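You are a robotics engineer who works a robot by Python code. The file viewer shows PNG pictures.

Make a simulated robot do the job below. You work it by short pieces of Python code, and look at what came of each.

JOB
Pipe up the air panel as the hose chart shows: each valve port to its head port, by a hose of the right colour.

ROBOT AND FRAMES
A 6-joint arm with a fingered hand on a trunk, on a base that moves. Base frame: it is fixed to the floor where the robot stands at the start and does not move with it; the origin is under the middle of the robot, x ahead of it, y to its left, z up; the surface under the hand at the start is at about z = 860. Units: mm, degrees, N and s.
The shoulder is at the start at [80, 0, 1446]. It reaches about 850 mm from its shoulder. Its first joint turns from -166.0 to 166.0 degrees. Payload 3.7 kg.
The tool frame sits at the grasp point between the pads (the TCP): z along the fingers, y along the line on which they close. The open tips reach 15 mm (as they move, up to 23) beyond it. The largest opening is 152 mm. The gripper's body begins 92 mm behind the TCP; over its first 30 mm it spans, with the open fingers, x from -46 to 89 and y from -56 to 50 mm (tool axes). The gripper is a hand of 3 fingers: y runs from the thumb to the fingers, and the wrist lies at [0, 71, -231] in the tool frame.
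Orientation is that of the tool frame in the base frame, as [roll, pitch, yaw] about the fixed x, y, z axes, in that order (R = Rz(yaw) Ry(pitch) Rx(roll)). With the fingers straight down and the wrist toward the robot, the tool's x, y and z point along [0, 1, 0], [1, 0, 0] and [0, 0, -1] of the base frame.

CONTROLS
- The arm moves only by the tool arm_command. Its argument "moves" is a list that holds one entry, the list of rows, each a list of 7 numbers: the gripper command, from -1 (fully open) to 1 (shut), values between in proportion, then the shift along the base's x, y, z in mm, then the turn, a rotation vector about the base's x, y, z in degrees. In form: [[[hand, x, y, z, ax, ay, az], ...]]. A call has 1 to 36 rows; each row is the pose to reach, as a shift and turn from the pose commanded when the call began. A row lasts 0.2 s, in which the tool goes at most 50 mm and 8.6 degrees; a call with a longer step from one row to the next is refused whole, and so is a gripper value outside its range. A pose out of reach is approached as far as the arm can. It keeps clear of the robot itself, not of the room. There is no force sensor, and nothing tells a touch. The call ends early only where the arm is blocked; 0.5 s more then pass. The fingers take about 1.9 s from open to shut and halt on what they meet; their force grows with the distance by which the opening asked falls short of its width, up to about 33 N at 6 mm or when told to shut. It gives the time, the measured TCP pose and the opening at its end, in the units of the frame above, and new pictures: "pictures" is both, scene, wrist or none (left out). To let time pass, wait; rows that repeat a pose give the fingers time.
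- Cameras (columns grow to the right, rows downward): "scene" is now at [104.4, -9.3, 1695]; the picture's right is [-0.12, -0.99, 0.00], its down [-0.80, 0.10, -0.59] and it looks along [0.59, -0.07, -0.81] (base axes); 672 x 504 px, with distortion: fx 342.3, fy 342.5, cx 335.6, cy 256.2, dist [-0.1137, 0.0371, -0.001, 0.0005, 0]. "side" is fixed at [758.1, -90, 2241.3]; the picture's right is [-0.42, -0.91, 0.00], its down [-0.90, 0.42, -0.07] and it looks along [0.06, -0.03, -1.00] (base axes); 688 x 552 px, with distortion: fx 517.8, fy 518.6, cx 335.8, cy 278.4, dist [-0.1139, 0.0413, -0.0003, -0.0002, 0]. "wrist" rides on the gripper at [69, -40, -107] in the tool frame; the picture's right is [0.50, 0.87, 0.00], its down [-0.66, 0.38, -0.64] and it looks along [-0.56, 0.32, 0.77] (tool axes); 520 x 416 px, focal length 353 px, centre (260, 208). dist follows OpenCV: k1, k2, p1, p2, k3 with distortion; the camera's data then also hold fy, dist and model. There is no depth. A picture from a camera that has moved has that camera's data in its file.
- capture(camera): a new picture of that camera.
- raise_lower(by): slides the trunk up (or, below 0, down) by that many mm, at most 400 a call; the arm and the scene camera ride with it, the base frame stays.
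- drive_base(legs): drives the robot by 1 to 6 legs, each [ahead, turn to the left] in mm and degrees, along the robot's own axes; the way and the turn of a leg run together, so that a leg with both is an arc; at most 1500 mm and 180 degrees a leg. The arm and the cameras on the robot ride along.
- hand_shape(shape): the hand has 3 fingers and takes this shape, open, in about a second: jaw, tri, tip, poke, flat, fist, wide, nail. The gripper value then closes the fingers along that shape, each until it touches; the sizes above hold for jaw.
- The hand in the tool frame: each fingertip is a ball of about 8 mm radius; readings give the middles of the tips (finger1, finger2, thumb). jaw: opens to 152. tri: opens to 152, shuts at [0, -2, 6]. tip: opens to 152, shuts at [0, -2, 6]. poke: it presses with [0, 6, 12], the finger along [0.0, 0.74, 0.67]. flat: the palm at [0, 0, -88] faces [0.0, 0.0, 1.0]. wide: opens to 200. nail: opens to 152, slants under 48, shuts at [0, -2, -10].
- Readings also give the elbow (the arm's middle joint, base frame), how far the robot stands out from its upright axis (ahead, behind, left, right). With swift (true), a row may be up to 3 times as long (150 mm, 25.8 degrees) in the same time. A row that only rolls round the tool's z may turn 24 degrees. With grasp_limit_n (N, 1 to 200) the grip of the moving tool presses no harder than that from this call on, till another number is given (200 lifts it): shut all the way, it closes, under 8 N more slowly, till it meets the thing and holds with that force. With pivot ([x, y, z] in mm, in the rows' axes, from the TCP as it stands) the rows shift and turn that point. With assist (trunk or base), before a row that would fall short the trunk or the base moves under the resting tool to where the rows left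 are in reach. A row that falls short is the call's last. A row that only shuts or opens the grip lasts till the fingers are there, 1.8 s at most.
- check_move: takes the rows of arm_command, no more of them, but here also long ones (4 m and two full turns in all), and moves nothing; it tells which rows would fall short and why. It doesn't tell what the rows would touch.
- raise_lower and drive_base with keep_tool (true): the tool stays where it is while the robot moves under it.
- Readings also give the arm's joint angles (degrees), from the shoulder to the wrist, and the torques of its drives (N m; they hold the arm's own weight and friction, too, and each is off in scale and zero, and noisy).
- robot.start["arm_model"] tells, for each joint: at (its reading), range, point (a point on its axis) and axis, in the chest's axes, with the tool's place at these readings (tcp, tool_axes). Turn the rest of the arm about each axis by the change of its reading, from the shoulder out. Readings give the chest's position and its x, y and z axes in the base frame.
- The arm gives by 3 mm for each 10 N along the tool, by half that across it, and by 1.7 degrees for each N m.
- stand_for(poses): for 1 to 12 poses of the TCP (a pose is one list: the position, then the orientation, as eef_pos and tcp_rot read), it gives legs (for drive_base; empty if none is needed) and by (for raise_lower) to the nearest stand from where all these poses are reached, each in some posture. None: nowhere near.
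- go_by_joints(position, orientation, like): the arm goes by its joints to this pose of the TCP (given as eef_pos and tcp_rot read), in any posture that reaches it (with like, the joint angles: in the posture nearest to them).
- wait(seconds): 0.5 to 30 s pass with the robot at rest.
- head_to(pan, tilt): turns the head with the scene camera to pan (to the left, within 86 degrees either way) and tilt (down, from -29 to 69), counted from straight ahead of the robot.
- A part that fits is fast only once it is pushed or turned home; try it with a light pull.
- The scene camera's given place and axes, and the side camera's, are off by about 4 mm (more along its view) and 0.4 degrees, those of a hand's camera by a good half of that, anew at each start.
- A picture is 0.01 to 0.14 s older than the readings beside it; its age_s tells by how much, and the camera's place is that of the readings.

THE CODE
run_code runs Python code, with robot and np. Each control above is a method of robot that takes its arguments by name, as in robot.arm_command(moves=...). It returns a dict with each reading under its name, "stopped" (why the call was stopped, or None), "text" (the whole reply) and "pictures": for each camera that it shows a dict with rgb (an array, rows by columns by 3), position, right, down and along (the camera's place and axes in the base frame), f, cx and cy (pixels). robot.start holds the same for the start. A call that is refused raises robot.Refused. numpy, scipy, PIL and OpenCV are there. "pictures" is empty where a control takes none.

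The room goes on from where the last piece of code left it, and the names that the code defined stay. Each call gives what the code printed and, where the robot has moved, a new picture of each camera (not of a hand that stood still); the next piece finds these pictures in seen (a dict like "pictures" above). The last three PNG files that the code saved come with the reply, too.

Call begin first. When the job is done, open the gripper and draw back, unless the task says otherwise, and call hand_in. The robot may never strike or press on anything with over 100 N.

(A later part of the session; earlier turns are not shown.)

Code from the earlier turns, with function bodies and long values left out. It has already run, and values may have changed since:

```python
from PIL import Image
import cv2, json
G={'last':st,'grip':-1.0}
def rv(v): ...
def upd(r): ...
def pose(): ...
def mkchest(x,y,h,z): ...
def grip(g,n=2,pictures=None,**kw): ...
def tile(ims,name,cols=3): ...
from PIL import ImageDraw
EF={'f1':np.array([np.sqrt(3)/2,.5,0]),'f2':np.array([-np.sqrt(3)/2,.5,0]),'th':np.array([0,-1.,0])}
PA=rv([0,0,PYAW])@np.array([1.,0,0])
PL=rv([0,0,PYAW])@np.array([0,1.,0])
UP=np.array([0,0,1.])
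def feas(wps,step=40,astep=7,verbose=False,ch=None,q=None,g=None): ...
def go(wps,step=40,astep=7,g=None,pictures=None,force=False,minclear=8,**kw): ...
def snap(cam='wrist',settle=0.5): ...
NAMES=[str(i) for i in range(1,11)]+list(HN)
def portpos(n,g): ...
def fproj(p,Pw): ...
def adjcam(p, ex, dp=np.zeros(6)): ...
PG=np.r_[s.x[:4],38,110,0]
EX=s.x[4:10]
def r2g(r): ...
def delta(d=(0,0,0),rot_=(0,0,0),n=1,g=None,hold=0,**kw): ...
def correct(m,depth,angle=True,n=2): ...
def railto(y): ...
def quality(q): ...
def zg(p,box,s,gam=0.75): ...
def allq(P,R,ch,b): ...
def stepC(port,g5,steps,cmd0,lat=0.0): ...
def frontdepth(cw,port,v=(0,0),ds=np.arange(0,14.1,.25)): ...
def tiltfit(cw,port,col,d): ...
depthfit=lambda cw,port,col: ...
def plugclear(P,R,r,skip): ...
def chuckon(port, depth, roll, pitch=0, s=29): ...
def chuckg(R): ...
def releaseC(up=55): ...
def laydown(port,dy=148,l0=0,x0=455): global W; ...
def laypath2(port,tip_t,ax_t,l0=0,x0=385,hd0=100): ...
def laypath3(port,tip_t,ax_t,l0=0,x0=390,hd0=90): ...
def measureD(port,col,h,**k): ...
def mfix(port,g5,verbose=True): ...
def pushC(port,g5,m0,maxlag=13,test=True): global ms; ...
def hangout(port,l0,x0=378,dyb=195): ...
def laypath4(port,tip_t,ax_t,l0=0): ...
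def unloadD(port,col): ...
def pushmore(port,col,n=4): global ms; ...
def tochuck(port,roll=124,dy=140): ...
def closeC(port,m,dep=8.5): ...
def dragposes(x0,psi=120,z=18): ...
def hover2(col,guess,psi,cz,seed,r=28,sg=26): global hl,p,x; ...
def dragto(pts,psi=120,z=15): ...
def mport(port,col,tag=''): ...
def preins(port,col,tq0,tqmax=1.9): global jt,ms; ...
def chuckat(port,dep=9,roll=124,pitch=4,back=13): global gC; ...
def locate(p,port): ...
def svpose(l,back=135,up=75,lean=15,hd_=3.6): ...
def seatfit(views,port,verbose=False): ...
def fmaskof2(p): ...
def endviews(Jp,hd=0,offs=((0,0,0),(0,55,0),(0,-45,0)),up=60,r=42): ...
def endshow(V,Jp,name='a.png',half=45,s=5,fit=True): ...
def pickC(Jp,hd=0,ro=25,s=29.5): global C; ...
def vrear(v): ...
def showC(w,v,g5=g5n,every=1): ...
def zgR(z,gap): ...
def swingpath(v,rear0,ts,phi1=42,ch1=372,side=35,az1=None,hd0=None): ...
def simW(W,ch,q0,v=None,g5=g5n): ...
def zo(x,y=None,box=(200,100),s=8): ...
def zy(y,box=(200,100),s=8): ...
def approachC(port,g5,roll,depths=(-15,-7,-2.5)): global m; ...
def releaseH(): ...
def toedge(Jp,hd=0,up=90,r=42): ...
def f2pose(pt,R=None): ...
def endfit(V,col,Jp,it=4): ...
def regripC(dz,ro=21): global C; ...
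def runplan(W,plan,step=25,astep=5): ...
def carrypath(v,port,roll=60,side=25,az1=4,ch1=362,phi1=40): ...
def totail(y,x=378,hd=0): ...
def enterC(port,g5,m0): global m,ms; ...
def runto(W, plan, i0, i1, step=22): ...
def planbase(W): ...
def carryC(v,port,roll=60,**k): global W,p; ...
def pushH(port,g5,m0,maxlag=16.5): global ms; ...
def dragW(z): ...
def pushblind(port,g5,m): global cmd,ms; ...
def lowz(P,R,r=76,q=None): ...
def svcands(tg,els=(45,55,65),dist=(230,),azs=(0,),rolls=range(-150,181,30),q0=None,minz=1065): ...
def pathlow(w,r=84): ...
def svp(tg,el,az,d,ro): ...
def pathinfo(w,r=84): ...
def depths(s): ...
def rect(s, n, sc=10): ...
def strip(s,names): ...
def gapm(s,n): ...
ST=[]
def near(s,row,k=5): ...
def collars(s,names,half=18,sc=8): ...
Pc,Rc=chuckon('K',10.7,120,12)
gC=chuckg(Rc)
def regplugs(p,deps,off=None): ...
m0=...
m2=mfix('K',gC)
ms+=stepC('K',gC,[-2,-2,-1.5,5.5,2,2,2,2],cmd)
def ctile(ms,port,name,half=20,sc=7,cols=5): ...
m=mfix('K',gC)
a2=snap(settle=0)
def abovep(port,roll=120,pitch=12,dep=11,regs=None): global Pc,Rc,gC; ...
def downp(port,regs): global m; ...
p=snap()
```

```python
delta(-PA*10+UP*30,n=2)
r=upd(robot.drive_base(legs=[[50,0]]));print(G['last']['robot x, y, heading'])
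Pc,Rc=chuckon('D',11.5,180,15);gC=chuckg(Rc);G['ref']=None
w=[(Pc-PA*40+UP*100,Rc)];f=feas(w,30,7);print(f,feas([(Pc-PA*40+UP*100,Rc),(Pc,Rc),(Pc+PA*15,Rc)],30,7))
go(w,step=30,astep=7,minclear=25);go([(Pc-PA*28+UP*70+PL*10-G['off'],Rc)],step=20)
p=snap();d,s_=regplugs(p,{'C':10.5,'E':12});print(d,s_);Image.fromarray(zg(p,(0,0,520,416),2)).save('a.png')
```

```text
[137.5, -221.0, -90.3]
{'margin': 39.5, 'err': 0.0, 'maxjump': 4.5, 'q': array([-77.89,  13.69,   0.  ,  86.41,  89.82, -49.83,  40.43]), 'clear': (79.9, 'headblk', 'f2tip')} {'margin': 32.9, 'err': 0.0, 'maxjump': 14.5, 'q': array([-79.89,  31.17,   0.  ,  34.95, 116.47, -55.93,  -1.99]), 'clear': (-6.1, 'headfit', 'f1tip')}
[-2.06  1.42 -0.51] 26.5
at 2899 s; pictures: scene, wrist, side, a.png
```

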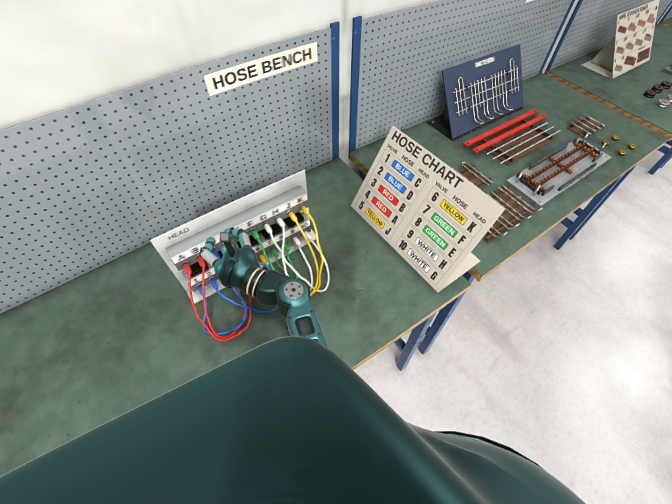

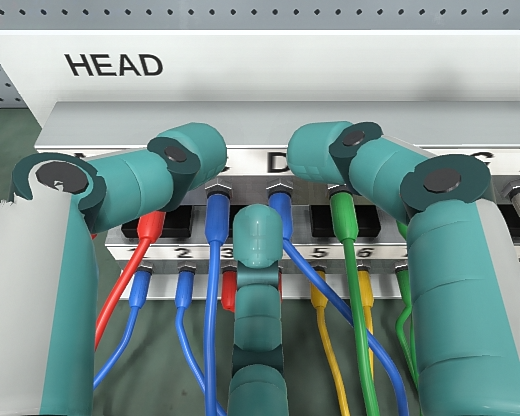

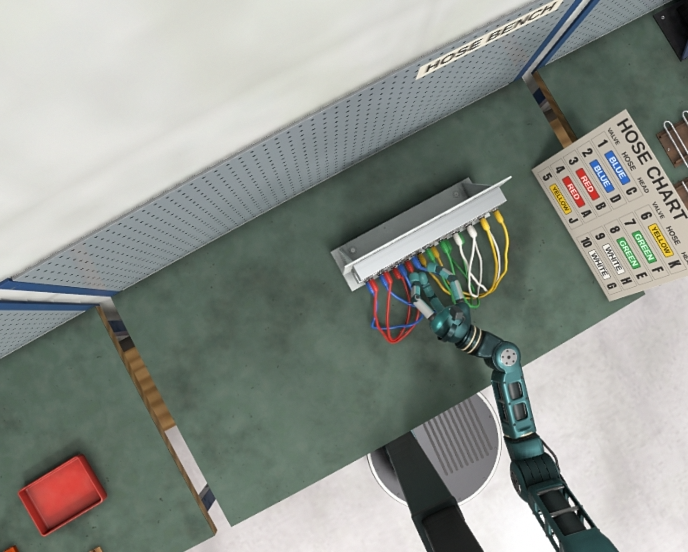

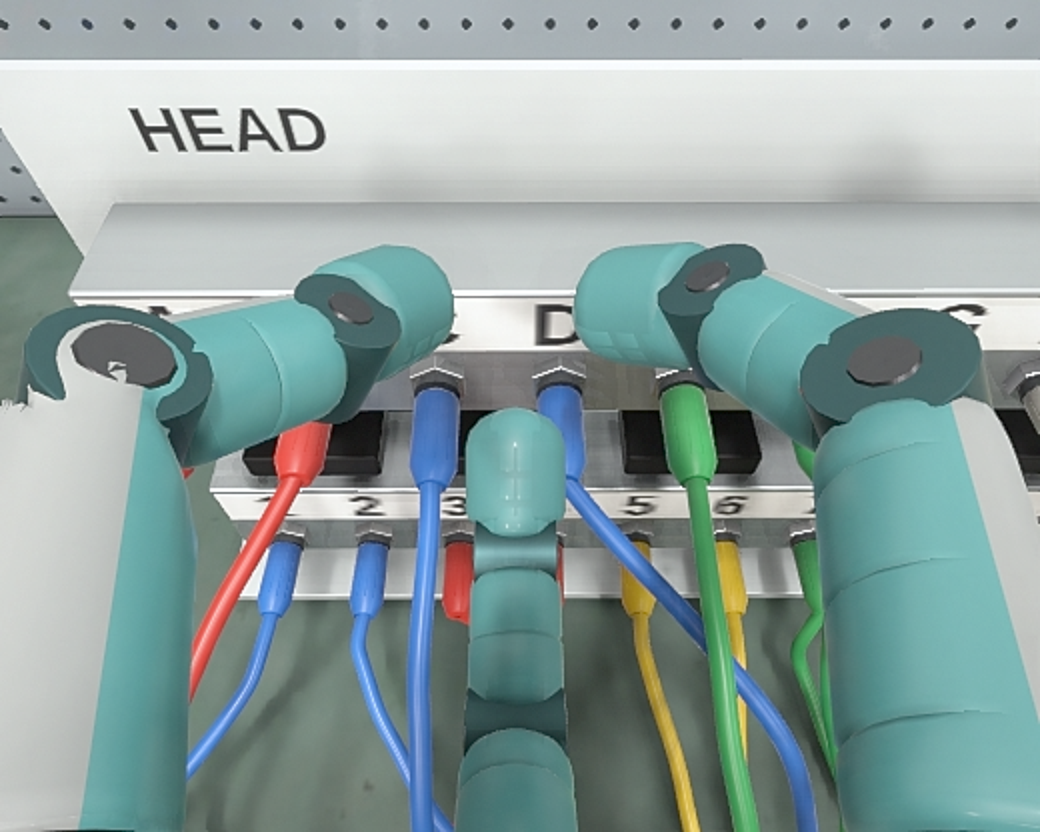

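```python
G['off']=0.6*d+0.4*G['off']
def rereg(regs,w_=1.0):
    p=snap();d,s_=regplugs(p,regs);print('reg',d.round(1),s_);G['off']=d*w_+G['off']*(1-w_);G['ref']=adjcam(p,EX,np.r_[G['off'],0,0,0]);G['fmask']=None;return p
go([(Pc-PA*26+UP*30+PL*11-G['off'],Rc)],step=14);print(G['last']['joint torques'])
go([(Pc-PA*24+UP*0+PL*10-G['off'],Rc)],step=10);print(G['last']['joint torques']);a1=snap()
go([(Pc-PA*18+PL*2-G['off'],Rc),(Pc-PA*8-G['off'],Rc)],step=6);rereg({'D':10.7});m=mfix('D',gC);print([(n,frontdepth(m['cw'],n)) for n in 'CDE'])
tile([zg(k,(120,40,400,330),3) for k in (a1,m['p'])],'a.png',2)
```

```text
[-0.64, 10.32, 1.08, 4.15, 0.77, 0.13, 0.11]
[-0.72, 10.71, 1.08, 3.47, 0.68, -0.24, 0.1]
reg [-1.2  0.6 -2.1] 27.6
d,l,u [2.  0.8 0. ] ang [0.  0.1] ['lab1.00'] off [-1.2  0.5 -2.1  0.   0.   0. ] tq [-0.99, 11.3, 0.89, 3.08]
[('C', (10.75, 27.7)), ('D', (10.75, 60.0)), ('E', (1.5, 10.9))]
at 2904 s; pictures: scene, wrist, side, a.png
```

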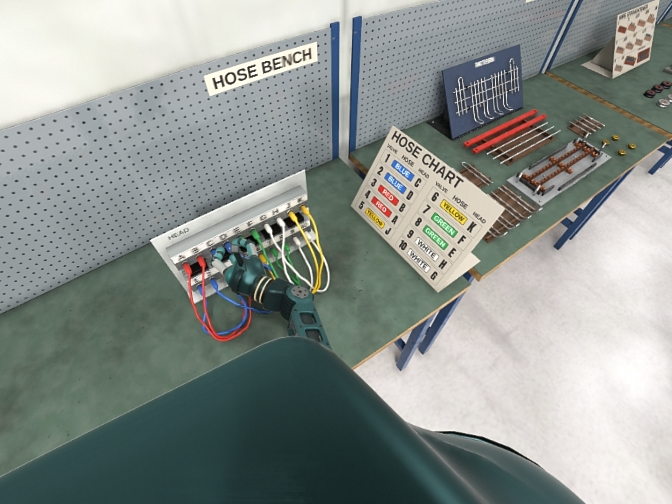

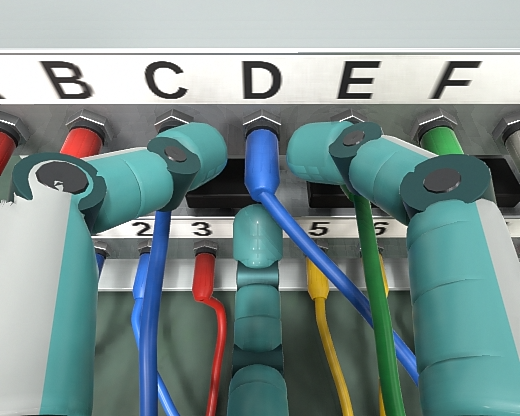

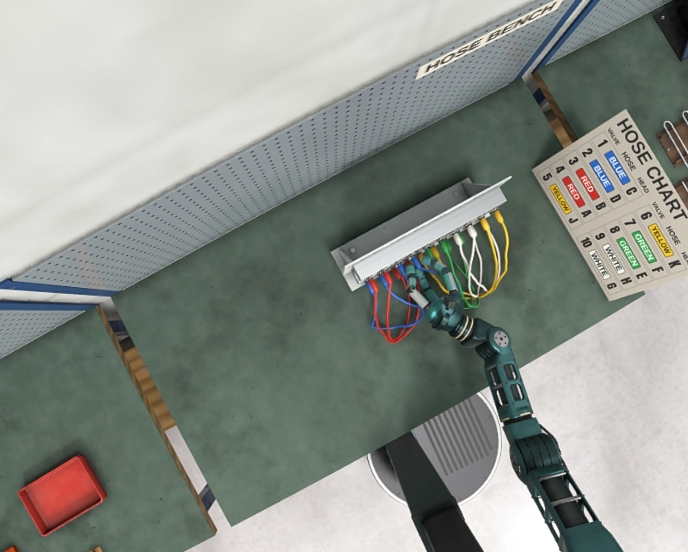

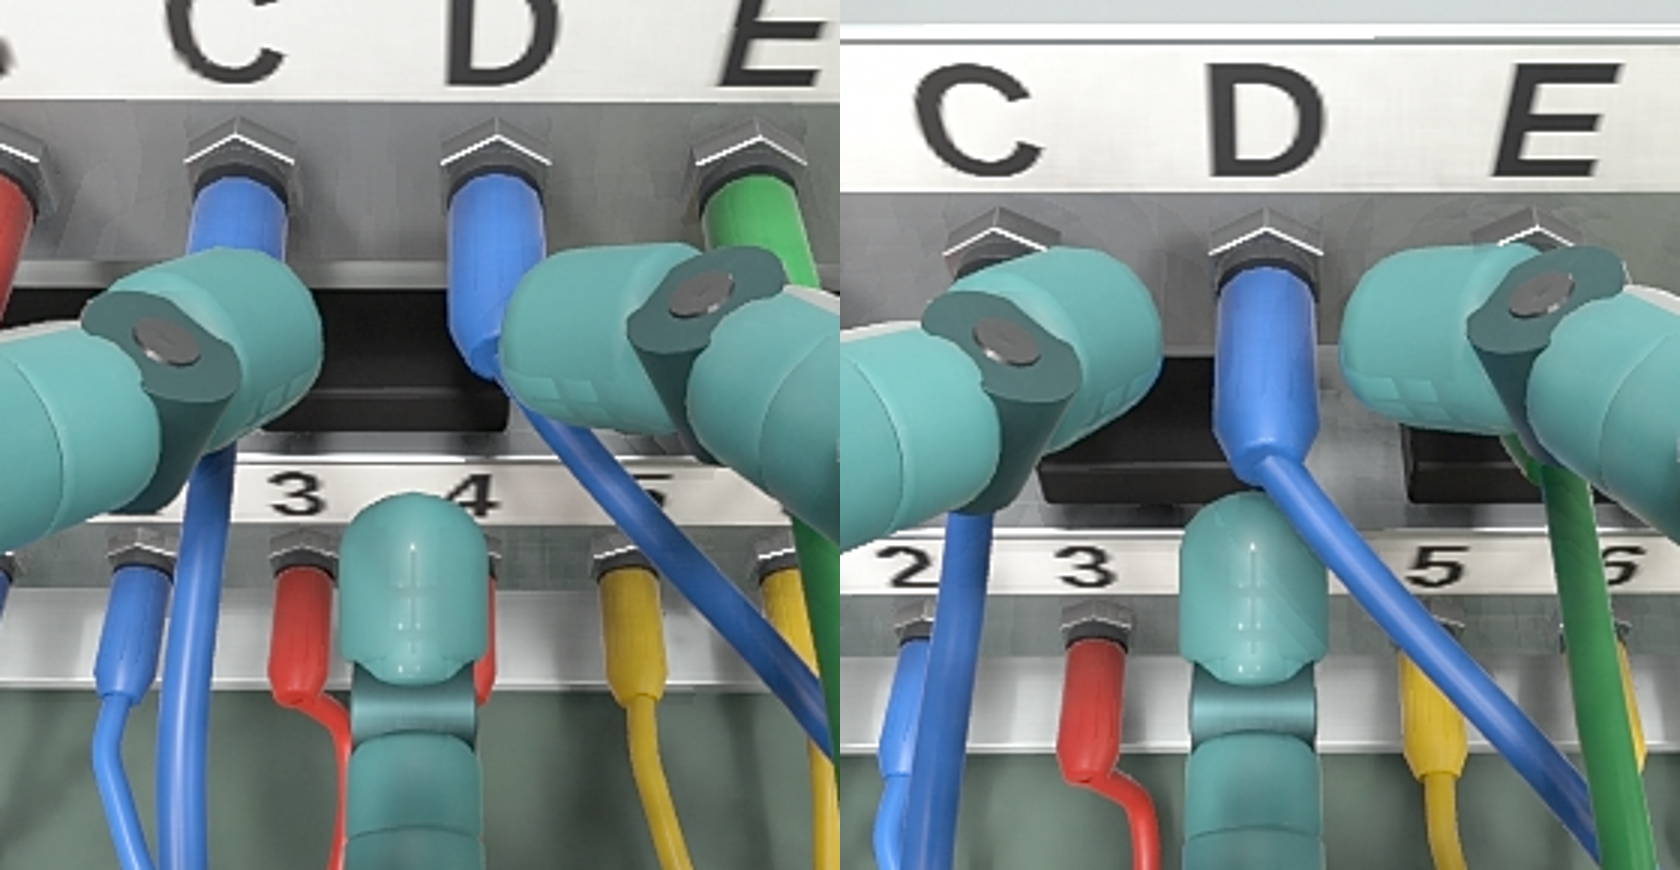

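```python
def seatit(port,dep=12.5,lagmax=13.0):
    global m,m0,m2,ms
    grip(r2g(20),2);correct(m,dep,angle=False);m0=mfix(port,gC)
    if np.abs(m0['e']-[dep,0,0]).max()>2.6: raise Exception('held up')
    if np.abs(m0['e']-[dep,0,0]).max()>1.0: correct(m0,dep,angle=False);m0=mfix(port,gC)
    grip(1,3,grasp_limit_n=5);print(G['last']['fingertips']);grip(1,3,grasp_limit_n=22);m2=mfix(port,gC);print(G['last']['fingertips'])
    m2['cmd']=m0['e'][0];ms=[m2];t0=G['last']['joint torques'][1]
    while ms[-1]['cmd']-ms[-1]['e'][0]<lagmax and ms[-1]['cmd']<dep+19:
        ms+=stepC(port,gC,[2.5],ms[-1]['cmd'])
        if np.abs(ms[-1]['e'][1:]).max()>3.2 or G['last']['joint torques'][1]>t0+11: print('stop');break
    print([frontdepth(k['cw'],port)[0] for k in [m0]+ms]);ctile([m0]+ms,port,'a.png',half=22,sc=6)
seatit('D')
```

```text
d,l,u [13.2 -0.1 -0.6] ang [-0.1  0.2] ['lab0.96'] off [-1.2  1.  -3.   0.   0.   0. ] tq [-0.74, 12.23, 1.25, 3.48]
[[11.8, 6.8, 5.2], [-13.1, 6.5, 6.4], [-0.6, -11.5, 7.0]]
d,l,u [13.4  0.5 -0.3] ang [-0.   0.3] ['lab0.96'] off [-1.2  0.9 -3.   0.   0.   0. ] tq [0.06, 11.1, 1.32, 3.19]
[[11.4, 5.3, 5.3], [-12.0, 6.9, 6.5], [0.3, -9.5, 6.0]]
cmd 15.7 d,l,u [12.5  0.5  0.7] ang [0.  0.2] 1 tq [0.35, 12.35, 0.87, 2.92, 0.87, 0.47, -0.08] tips [5.3 6.4 5.9]
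cmd 18.2 d,l,u [12.7  0.5  0.8] ang [0.  0.2] 1 tq [0.19, 13.5, 1.35, 3.1, 0.83, 0.44, 0.03] tips [5.3 6.4 4.5]
cmd 20.7 d,l,u [14.8  0.9 -0.3] ang [-0.   0.2] 1 tq [-0.02, 14.24, 0.93, 3.82, 0.8, 0.63, 0.02] tips [5.2 6.4 5.6]
cmd 23.2 d,l,u [14.9  0.9  0.5] ang [0.1 0.2] 1 tq [-0.68, 15.63, 0.85, 4.08, 0.91, 0.7, -0.05] tips [5.2 6.4 4.4]
cmd 25.7 d,l,u [15.2  1.   0.5] ang [0.1 0.2] 1 tq [-0.33, 16.63, 1.45, 4.55, 0.93, 1.0, -0.16] tips [3.  6.4 4.4]
cmd 28.2 d,l,u [16.2  1.3  0.2] ang [-0.   0.4] 1 tq [-1.31, 18.75, 1.93, 5.04, 0.91, 1.16, -0.06] tips [4.2 6.4 4.4]
cmd 30.7 d,l,u [16.7  1.4  0.3] ang [0.  0.4] 1 tq [-1.17, 19.42, 1.13, 4.64, 0.9, 1.59, -0.11] tips [3.8 6.4 5.2]
[11.25, 11.75, 11.5, 11.25, 12.0, 12.5, 12.25, 12.5, 12.5]
at 2917 s; pictures: scene, wrist, side, a.png
```

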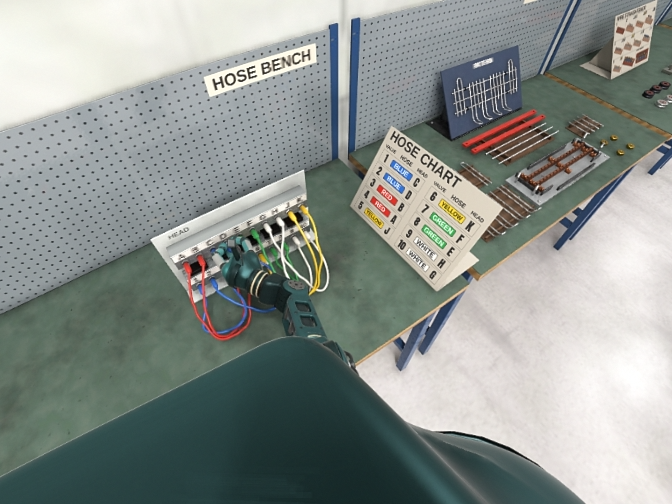

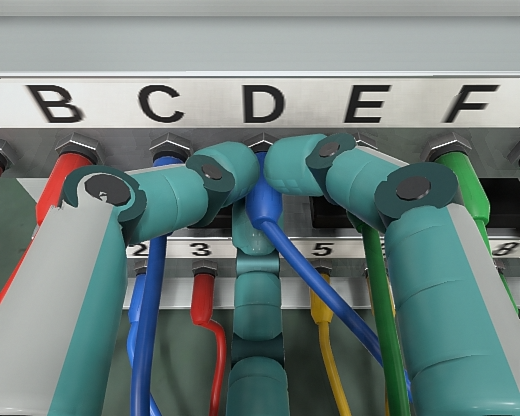

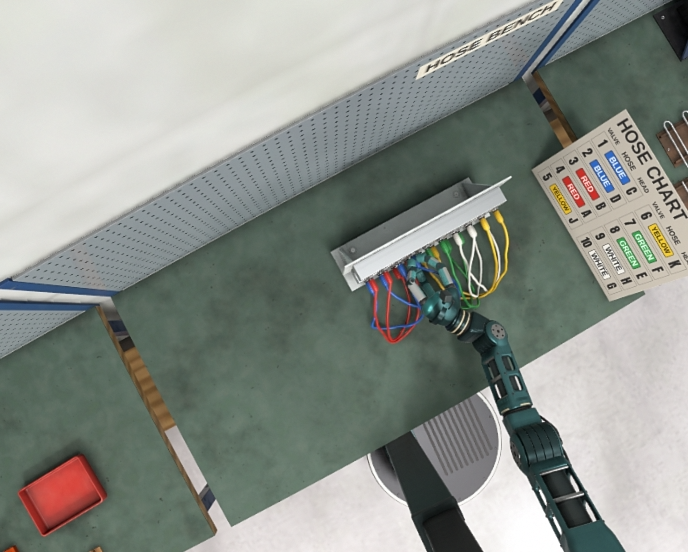

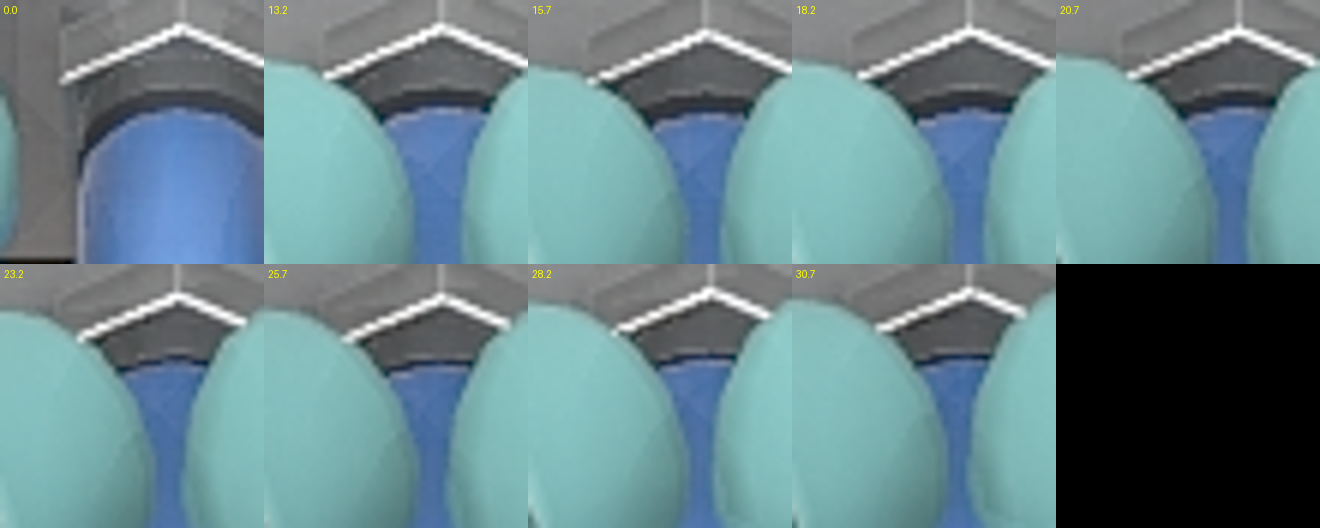

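```python
def unseat(port):
    global m
    lag=ms[-1]['cmd']-ms[-1]['e'][0];stepC(port,gC,[-(lag-2.0)/2]*2,ms[-1]['cmd'])
    grip(1,2,grasp_limit_n=5);grip(r2g(21),3,grasp_limit_n=200);m=mfix(port,gC);print(frontdepth(m['cw'],port))
unseat('D');a1=m['p']
go([(Pc-PA*16+PL*2-G['off'],Rc),(Pc-PA*26+PL*12-G['off'],Rc)],step=7);a2=snap()
tile([zg(k,(120,40,400,330),3) for k in (a1,a2)],'a.png',2);print(G['last']['joint torques'])
```

```text
cmd 24.7 d,l,u [17.4  1.3 -0.5] ang [0.  0.1] 1 tq [-0.24, 16.74, 0.99, 4.67, 0.99, 0.78, -0.15] tips [3.8 6.4 5.2]
cmd 18.7 d,l,u [15.5  1.2  0.5] ang [0.1 0.1] 1 tq [-0.33, 12.7, 1.14, 3.63, 0.84, 0.4, 0.09] tips [3.8 6.9 5. ]
d,l,u [18.8  0.1 -0.2] ang [0.1 0.1] ['lab0.96'] off [-1.2  0.2 -1.   0.   0.   0. ] tq [-1.56, 11.68, 1.58, 2.92]
(12.75, 57.5)
Traceback (most recent call last):
  File "code451", line 6, in <module>
    go([(Pc-PA*16+PL*2-G['off'],Rc),(Pc-PA*26+PL*12-G['off'],Rc)],step=7);a2=snap()
    ~~^^^^^^^^^^^^^^^^^^^^^^^^^^^^^^^^^^^^^^^^^^^^^^^^^^^^^^^^^^^^^^^^^^^
  File "code32", line 48, in go
    raise Exception('infeasible %s'%f)
Exception: infeasible {'margin': 40.7, 'err': 0.0, 'maxjump': 3.1, 'q': array([-79.81,  19.47,   0.  ,  55.65, 110.55, -52.41,   8.28]), 'clear': (4.3, 'headfit', 'f1tip')}
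at 2922 s; pictures: scene, wrist, side
```

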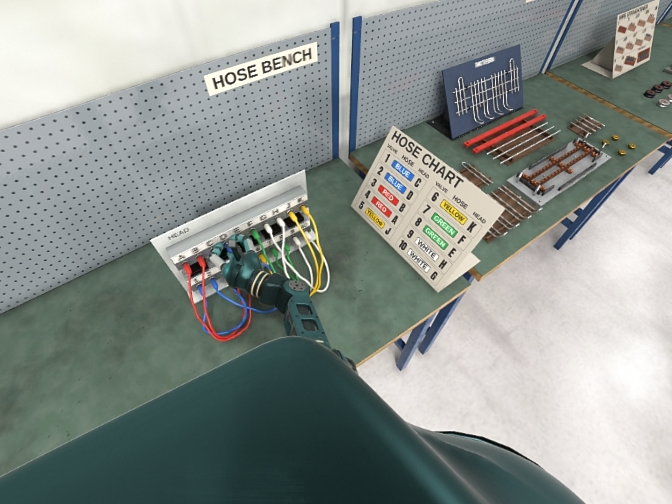

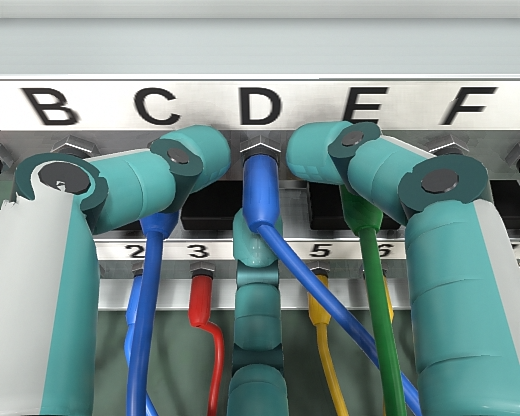

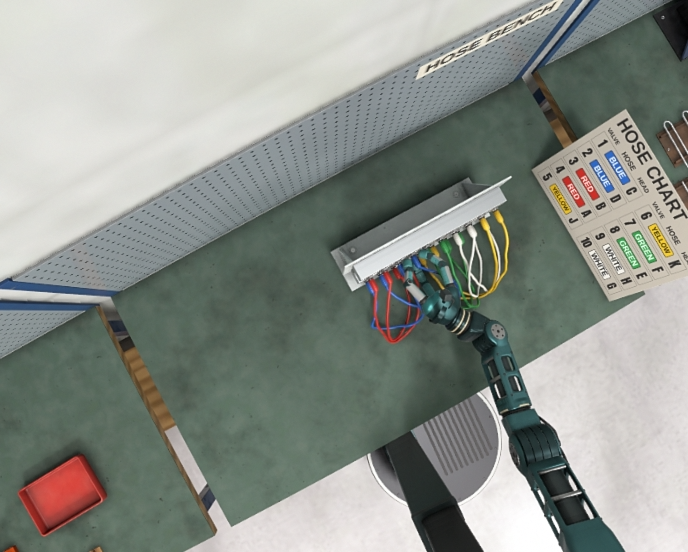

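```python
go([(Pc-PA*16+PL*2-G['off'],Rc),(Pc-PA*28+PL*12+UP*2-G['off'],Rc)],step=7,minclear=2);a2=snap()
Pc,Rc=chuckon('C',11.5,180,15)
go([(Pc-PA*30-PL*10+UP*2.5-G['off'],Rc)],step=6);print(G['last']['joint torques']);a3=snap()
tile([zg(k,(100,40,420,416),2) for k in (a2,a3)],'a.png',2)
```

```text
[-0.69, 10.52, 1.08, 3.76, 0.84, -0.32, -0.01]
at 2926 s; pictures: scene, wrist, side, a.png
```

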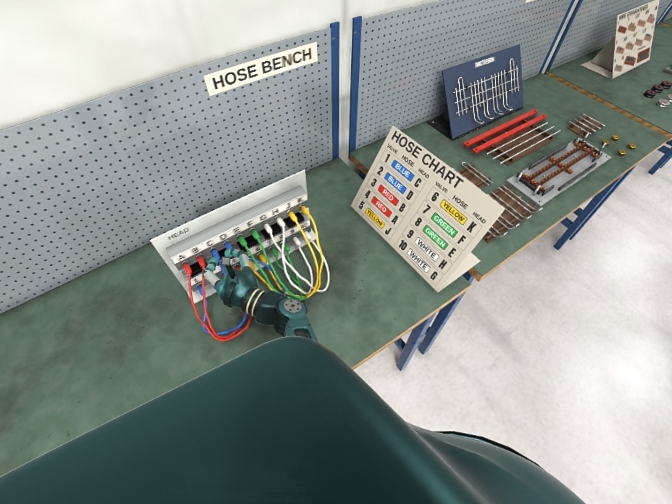

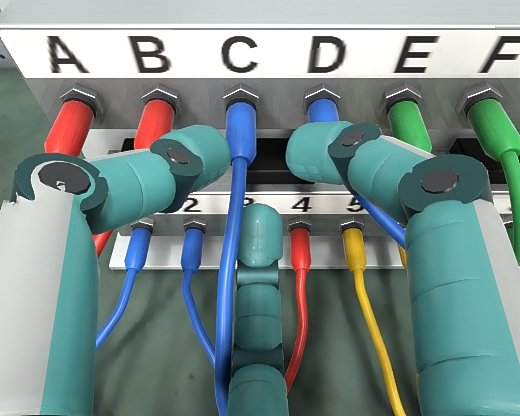

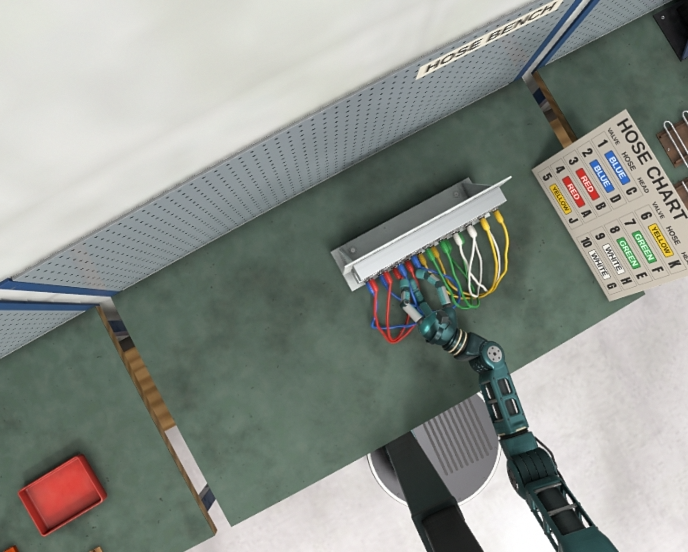

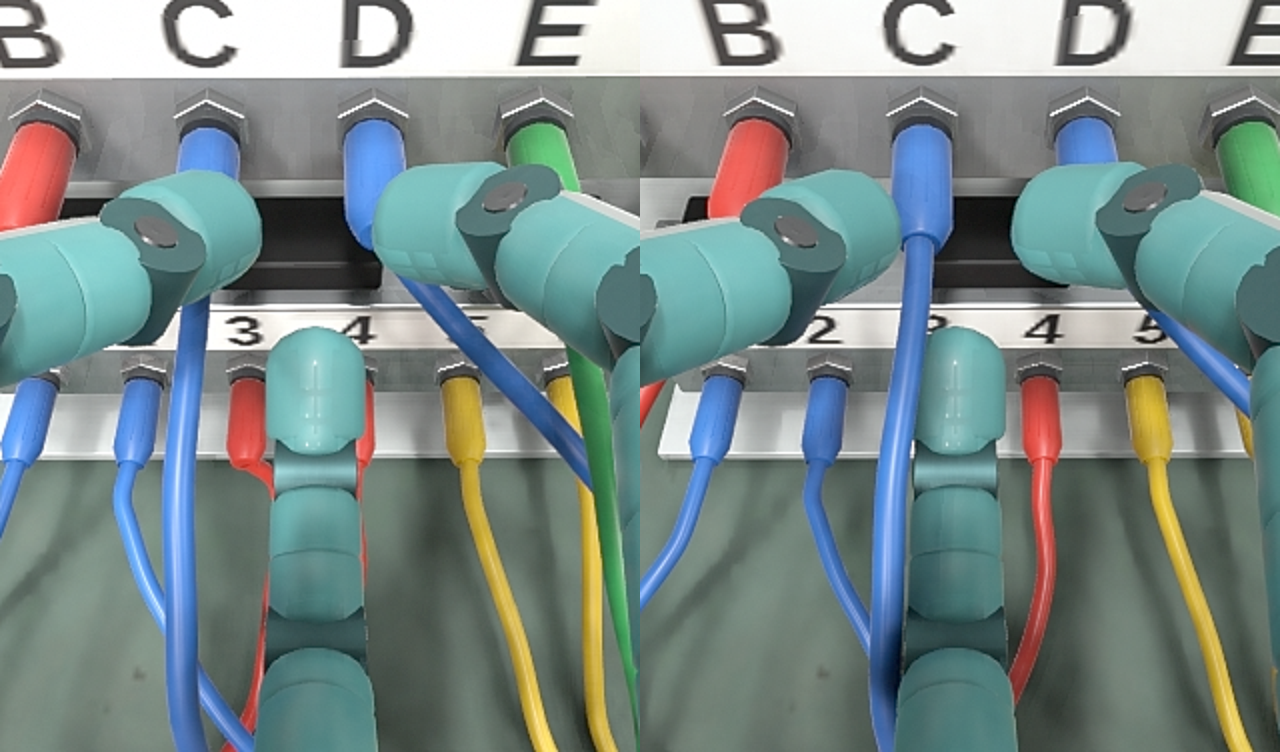

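```python
go([(Pc-PA*20-PL*1-G['off'],Rc),(Pc-PA*8-G['off'],Rc)],step=6);rereg({'C':10.5});m=mfix('C',gC);print(frontdepth(m['cw'],'C'))
seatit('C')
```

```text
reg [-0.2  0.6 -2.2] 24.6
d,l,u [ 3.6 -0.3 -0.2] ang [-0.   0.1] ['lab0.98'] off [-0.2  0.6 -2.1  0.   0.   0. ] tq [-1.22, 11.7, 1.43, 3.3]
(10.75, 60.0)
d,l,u [13.2  0.6 -0.2] ang [-0.   0.1] ['lab0.97'] off [-0.2  1.1 -3.3  0.   0.   0. ] tq [-0.74, 11.22, 1.43, 4.12]
[[9.6, 5.9, 6.8], [-15.0, 8.9, 6.8], [-0.3, -11.2, 6.8]]
d,l,u [13.2 -0.   1.7] ang [-0.   0.3] ['lab0.98'] off [-0.2  0.1 -2.   0.   0.   0. ] tq [-1.84, 9.19, 0.73, 2.21]
[[8.7, 5.2, 6.4], [-15.2, 8.0, 5.6], [-0.7, -9.7, 5.6]]
cmd 15.7 d,l,u [13.5 -0.   1.7] ang [-0.1  0.3] 1 tq [-1.1, 10.45, 0.72, 2.16, 0.46, 0.0, 0.27] tips [6.4 5.6 5.6]
cmd 18.2 d,l,u [13.5  0.   2. ] ang [-0.   0.4] 1 tq [-1.53, 12.39, 1.15, 2.48, 0.32, 0.21, 0.35] tips [6.4 5.6 5.6]
cmd 20.7 d,l,u [14.7  0.2  1.8] ang [-0.1  0.3] 1 tq [-2.16, 13.48, 0.83, 2.43, 0.37, 0.29, 0.28] tips [6.4 5.6 5.4]
cmd 23.2 d,l,u [15.5  0.2  2. ] ang [0.  0.3] 1 tq [-1.36, 13.72, 1.66, 2.98, 0.49, 0.45, 0.28] tips [5.9 5.6 5.4]
cmd 25.7 d,l,u [16.   0.3  2.2] ang [-0.   0.3] 1 tq [-1.82, 16.24, 1.29, 3.54, 0.51, 0.57, 0.26] tips [5.9 5.6 4.3]
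cmd 28.2 d,l,u [16.8  0.3  1.9] ang [-0.1  0.4] 1 tq [-3.25, 16.53, 1.99, 2.3, 0.47, 0.88, 0.33] tips [5.9 5.6 4.3]
cmd 30.7 d,l,u [17.3  0.5  2.4] ang [0.  0.4] 1 tq [-2.52, 16.97, 1.03, 2.68, 0.32, 1.26, 0.39] tips [4.7 5.7 4.3]
[11.0, 12.0, 12.0, 12.0, 12.75, 13.5, 13.25, 13.5, 13.5]
at 2940 s; pictures: scene, wrist, side, a.png
```

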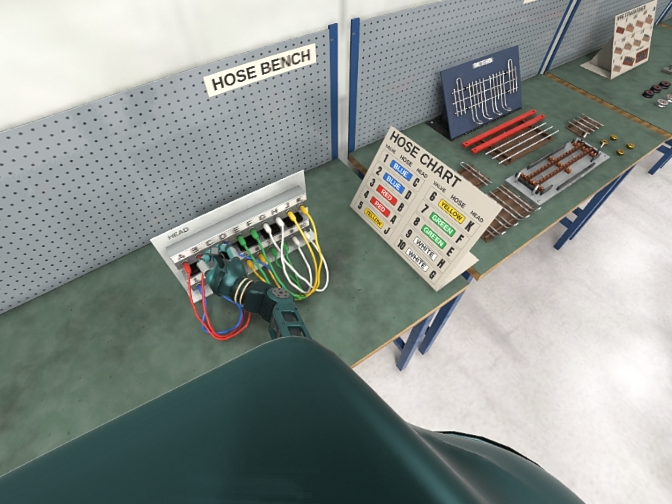

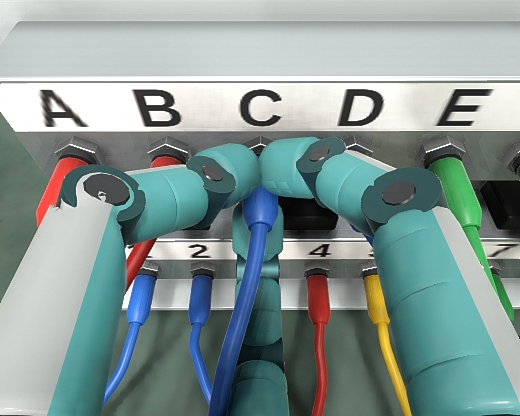

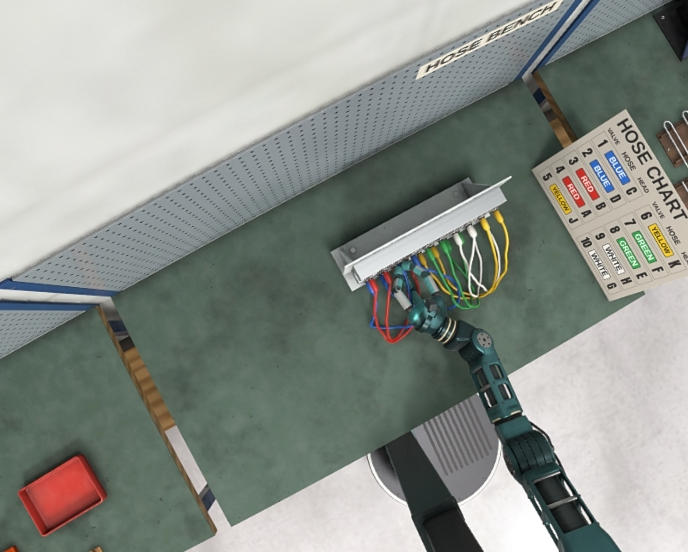

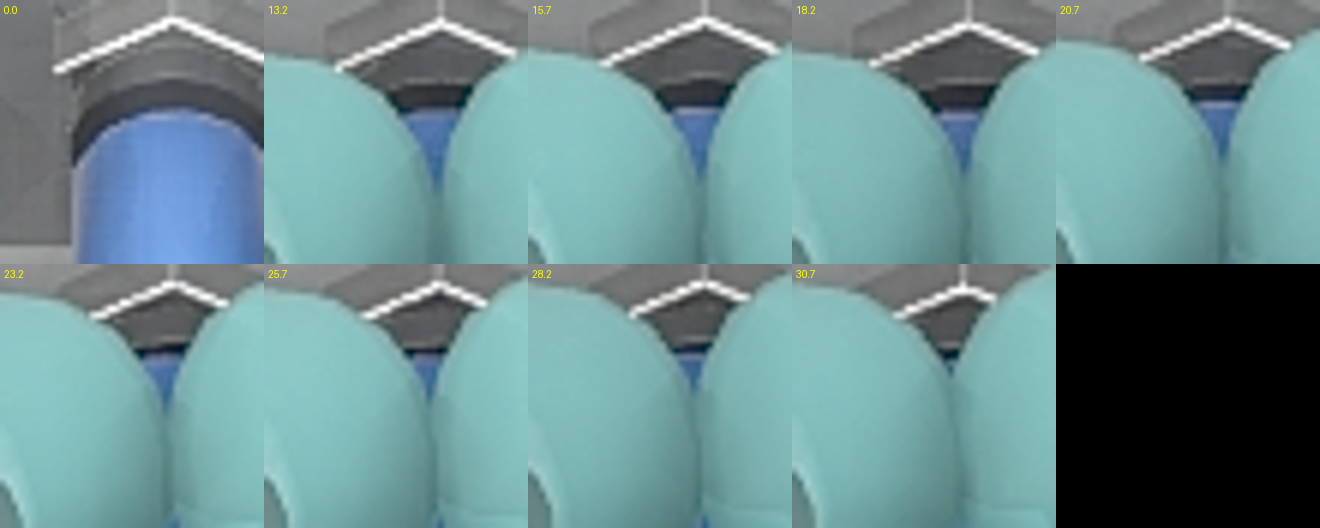

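```python
unseat('C');a1=m['p']
go([(Pc-PA*16-PL*2-G['off'],Rc),(Pc-PA*30-PL*18+UP*2-G['off'],Rc)],step=7,minclear=1);a2=snap()
go([(Pc-PA*32-PL*20+UP*30-G['off'],Rc)],step=10);a3=snap();print(G['last']['joint torques'])
tile([zg(k,(100,40,420,416),2) for k in (a1,a2,a3)],'a.png',3)
```

```text
cmd 25.0 d,l,u [16.9  0.5  2.5] ang [-0.   0.4] 1 tq [-2.52, 13.52, 0.9, 2.72, 0.37, 0.53, 0.44] tips [4.7 5.7 4.3]
cmd 19.3 d,l,u [17.   0.4  2.1] ang [-0.   0.3] 1 tq [-2.12, 10.61, 1.31, 1.77, 0.26, 0.11, 0.41] tips [4.7 5.7 4.3]
d,l,u [19.7  1.  -0.6] ang [-0.1  0.1] ['lab0.98'] off [-0.2  0.7 -0.9  0.   0.   0. ] tq [-1.02, 11.42, 1.34, 3.16]
(13.5, 51.9)
[-0.53, 10.21, 0.39, 3.75, 0.77, -0.03, 0.08]
at 2949 s; pictures: scene, wrist, side, a.png
```

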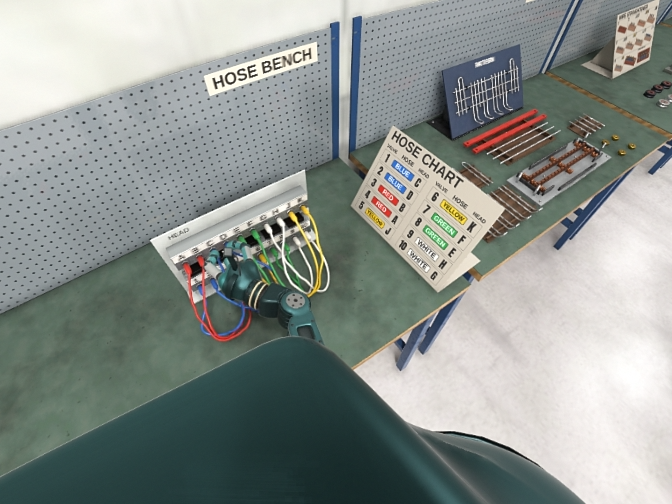

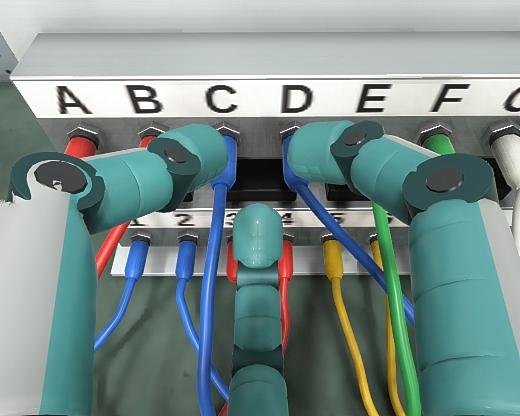

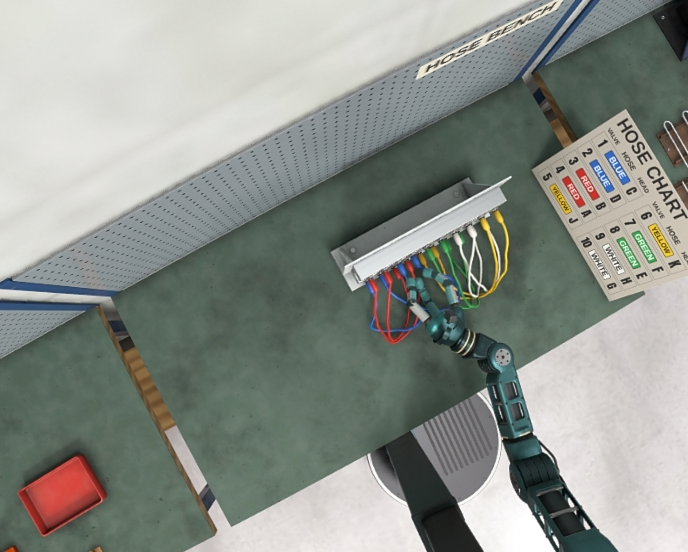

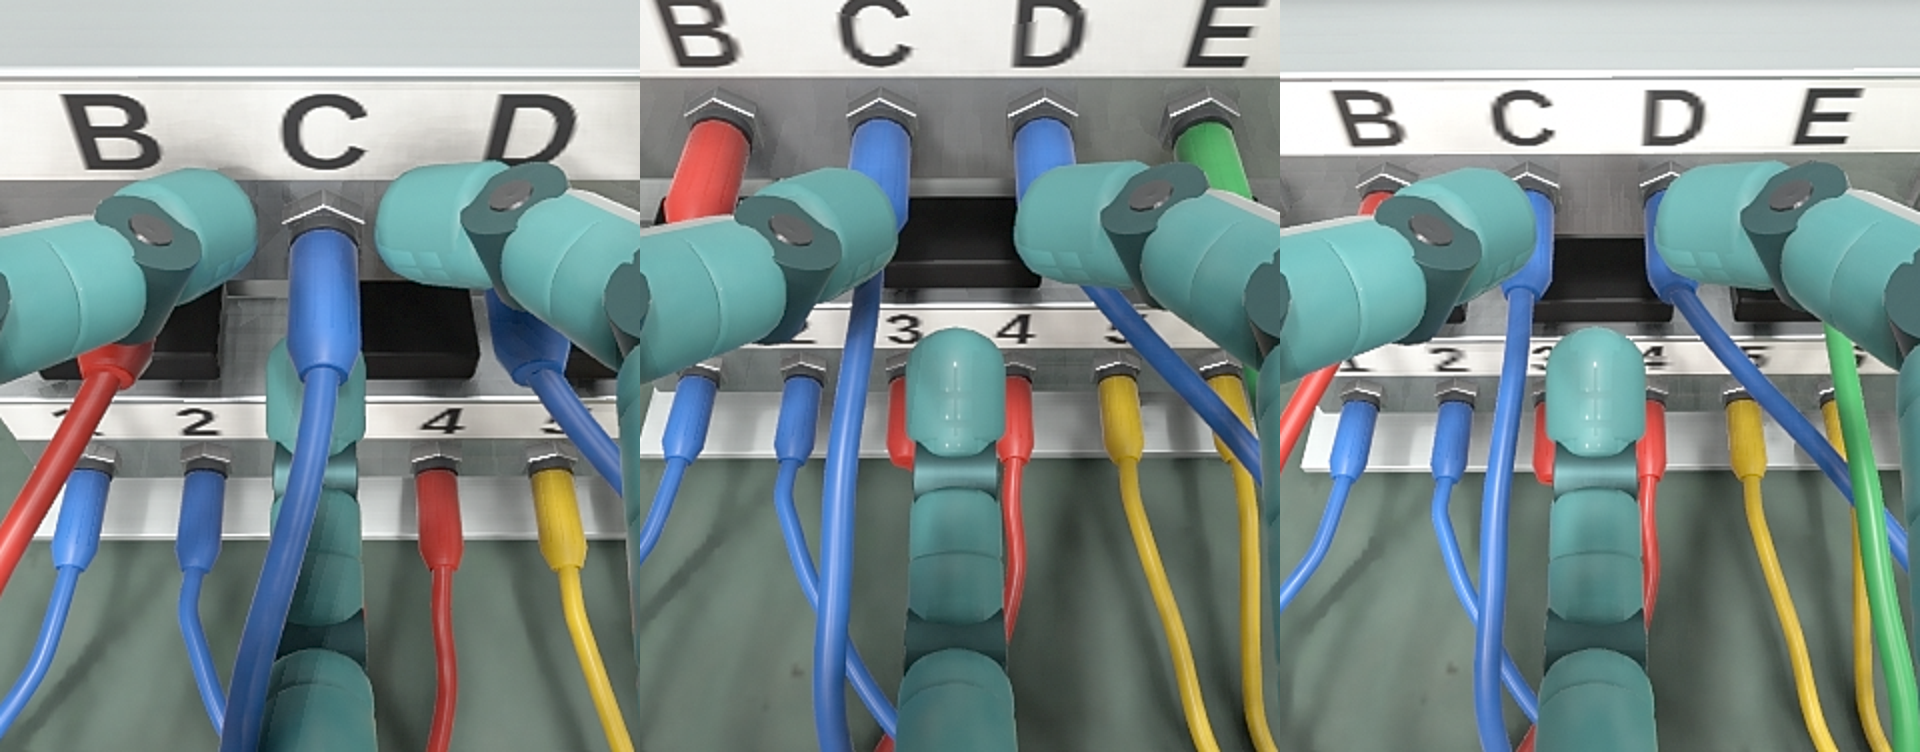

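```python
go([(Pc-PA*45-PL*20+UP*110-G['off'],Rc)],step=25)
def rect2(s,n,sc=10,off=None):
    cw=adjcam(s,EX,np.r_[np.array([-0.8,0.3,0]) if off is None else off,0,0,0]);X=portpos(n,PG);v=cw['position']-X;v=v-PA*(v@PA);v/=np.linalg.norm(v);w=np.cross(PA,v)
    t=np.arange(12,-12,-1/sc);a=np.arange(-11,11,1/sc)
    T,A_=np.meshgrid(t,a,indexing='ij');h=np.sqrt(np.clip(6.9**2-A_**2,0,None))
    Pw=X+T[...,None]*PA+A_[...,None]*w+h[...,None]*v
    uv=fproj(cw,Pw.reshape(-1,3)).reshape(*T.shape,2).astype(np.float32)
    return cv2.remap(s['rgb'],uv[...,0],uv[...,1],cv2.INTER_CUBIC)
def strips(S,row,name,per=3):
    rows=[[] for _ in range(per)]
    for n in NAMES[row*10:row*10+10]:
        c=[]
        for s in S:
            l=(portpos(n,PG)-s['position'])@PL
            if abs(l)>130: continue
            if row==0 and min(abs(l*(1-110/(s['position'][2]-921))-(l+38*k)) for k in range(-4,5))<11: continue
            c.append((abs(l),l,s))
        c.sort(key=lambda z:z[0])
        for i in range(per):
            if i<len(c):
                I=Image.fromarray((255*(rect2(c[i][2],n,7)/255.)**.6).astype(np.uint8));ImageDraw.Draw(I).text((3,3),n+' %d'%c[i][1],fill=(255,0,255));rows[i].append(np.array(I))
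            else: rows[i].append(np.zeros((168,154,3),np.uint8))
    tile(sum(rows,[]),name,10)
strips(ST,0,'a.png');strips(ST,1,'b.png')
```

```text
at 2950 s; pictures: scene, wrist, side, a.png, b.png
```

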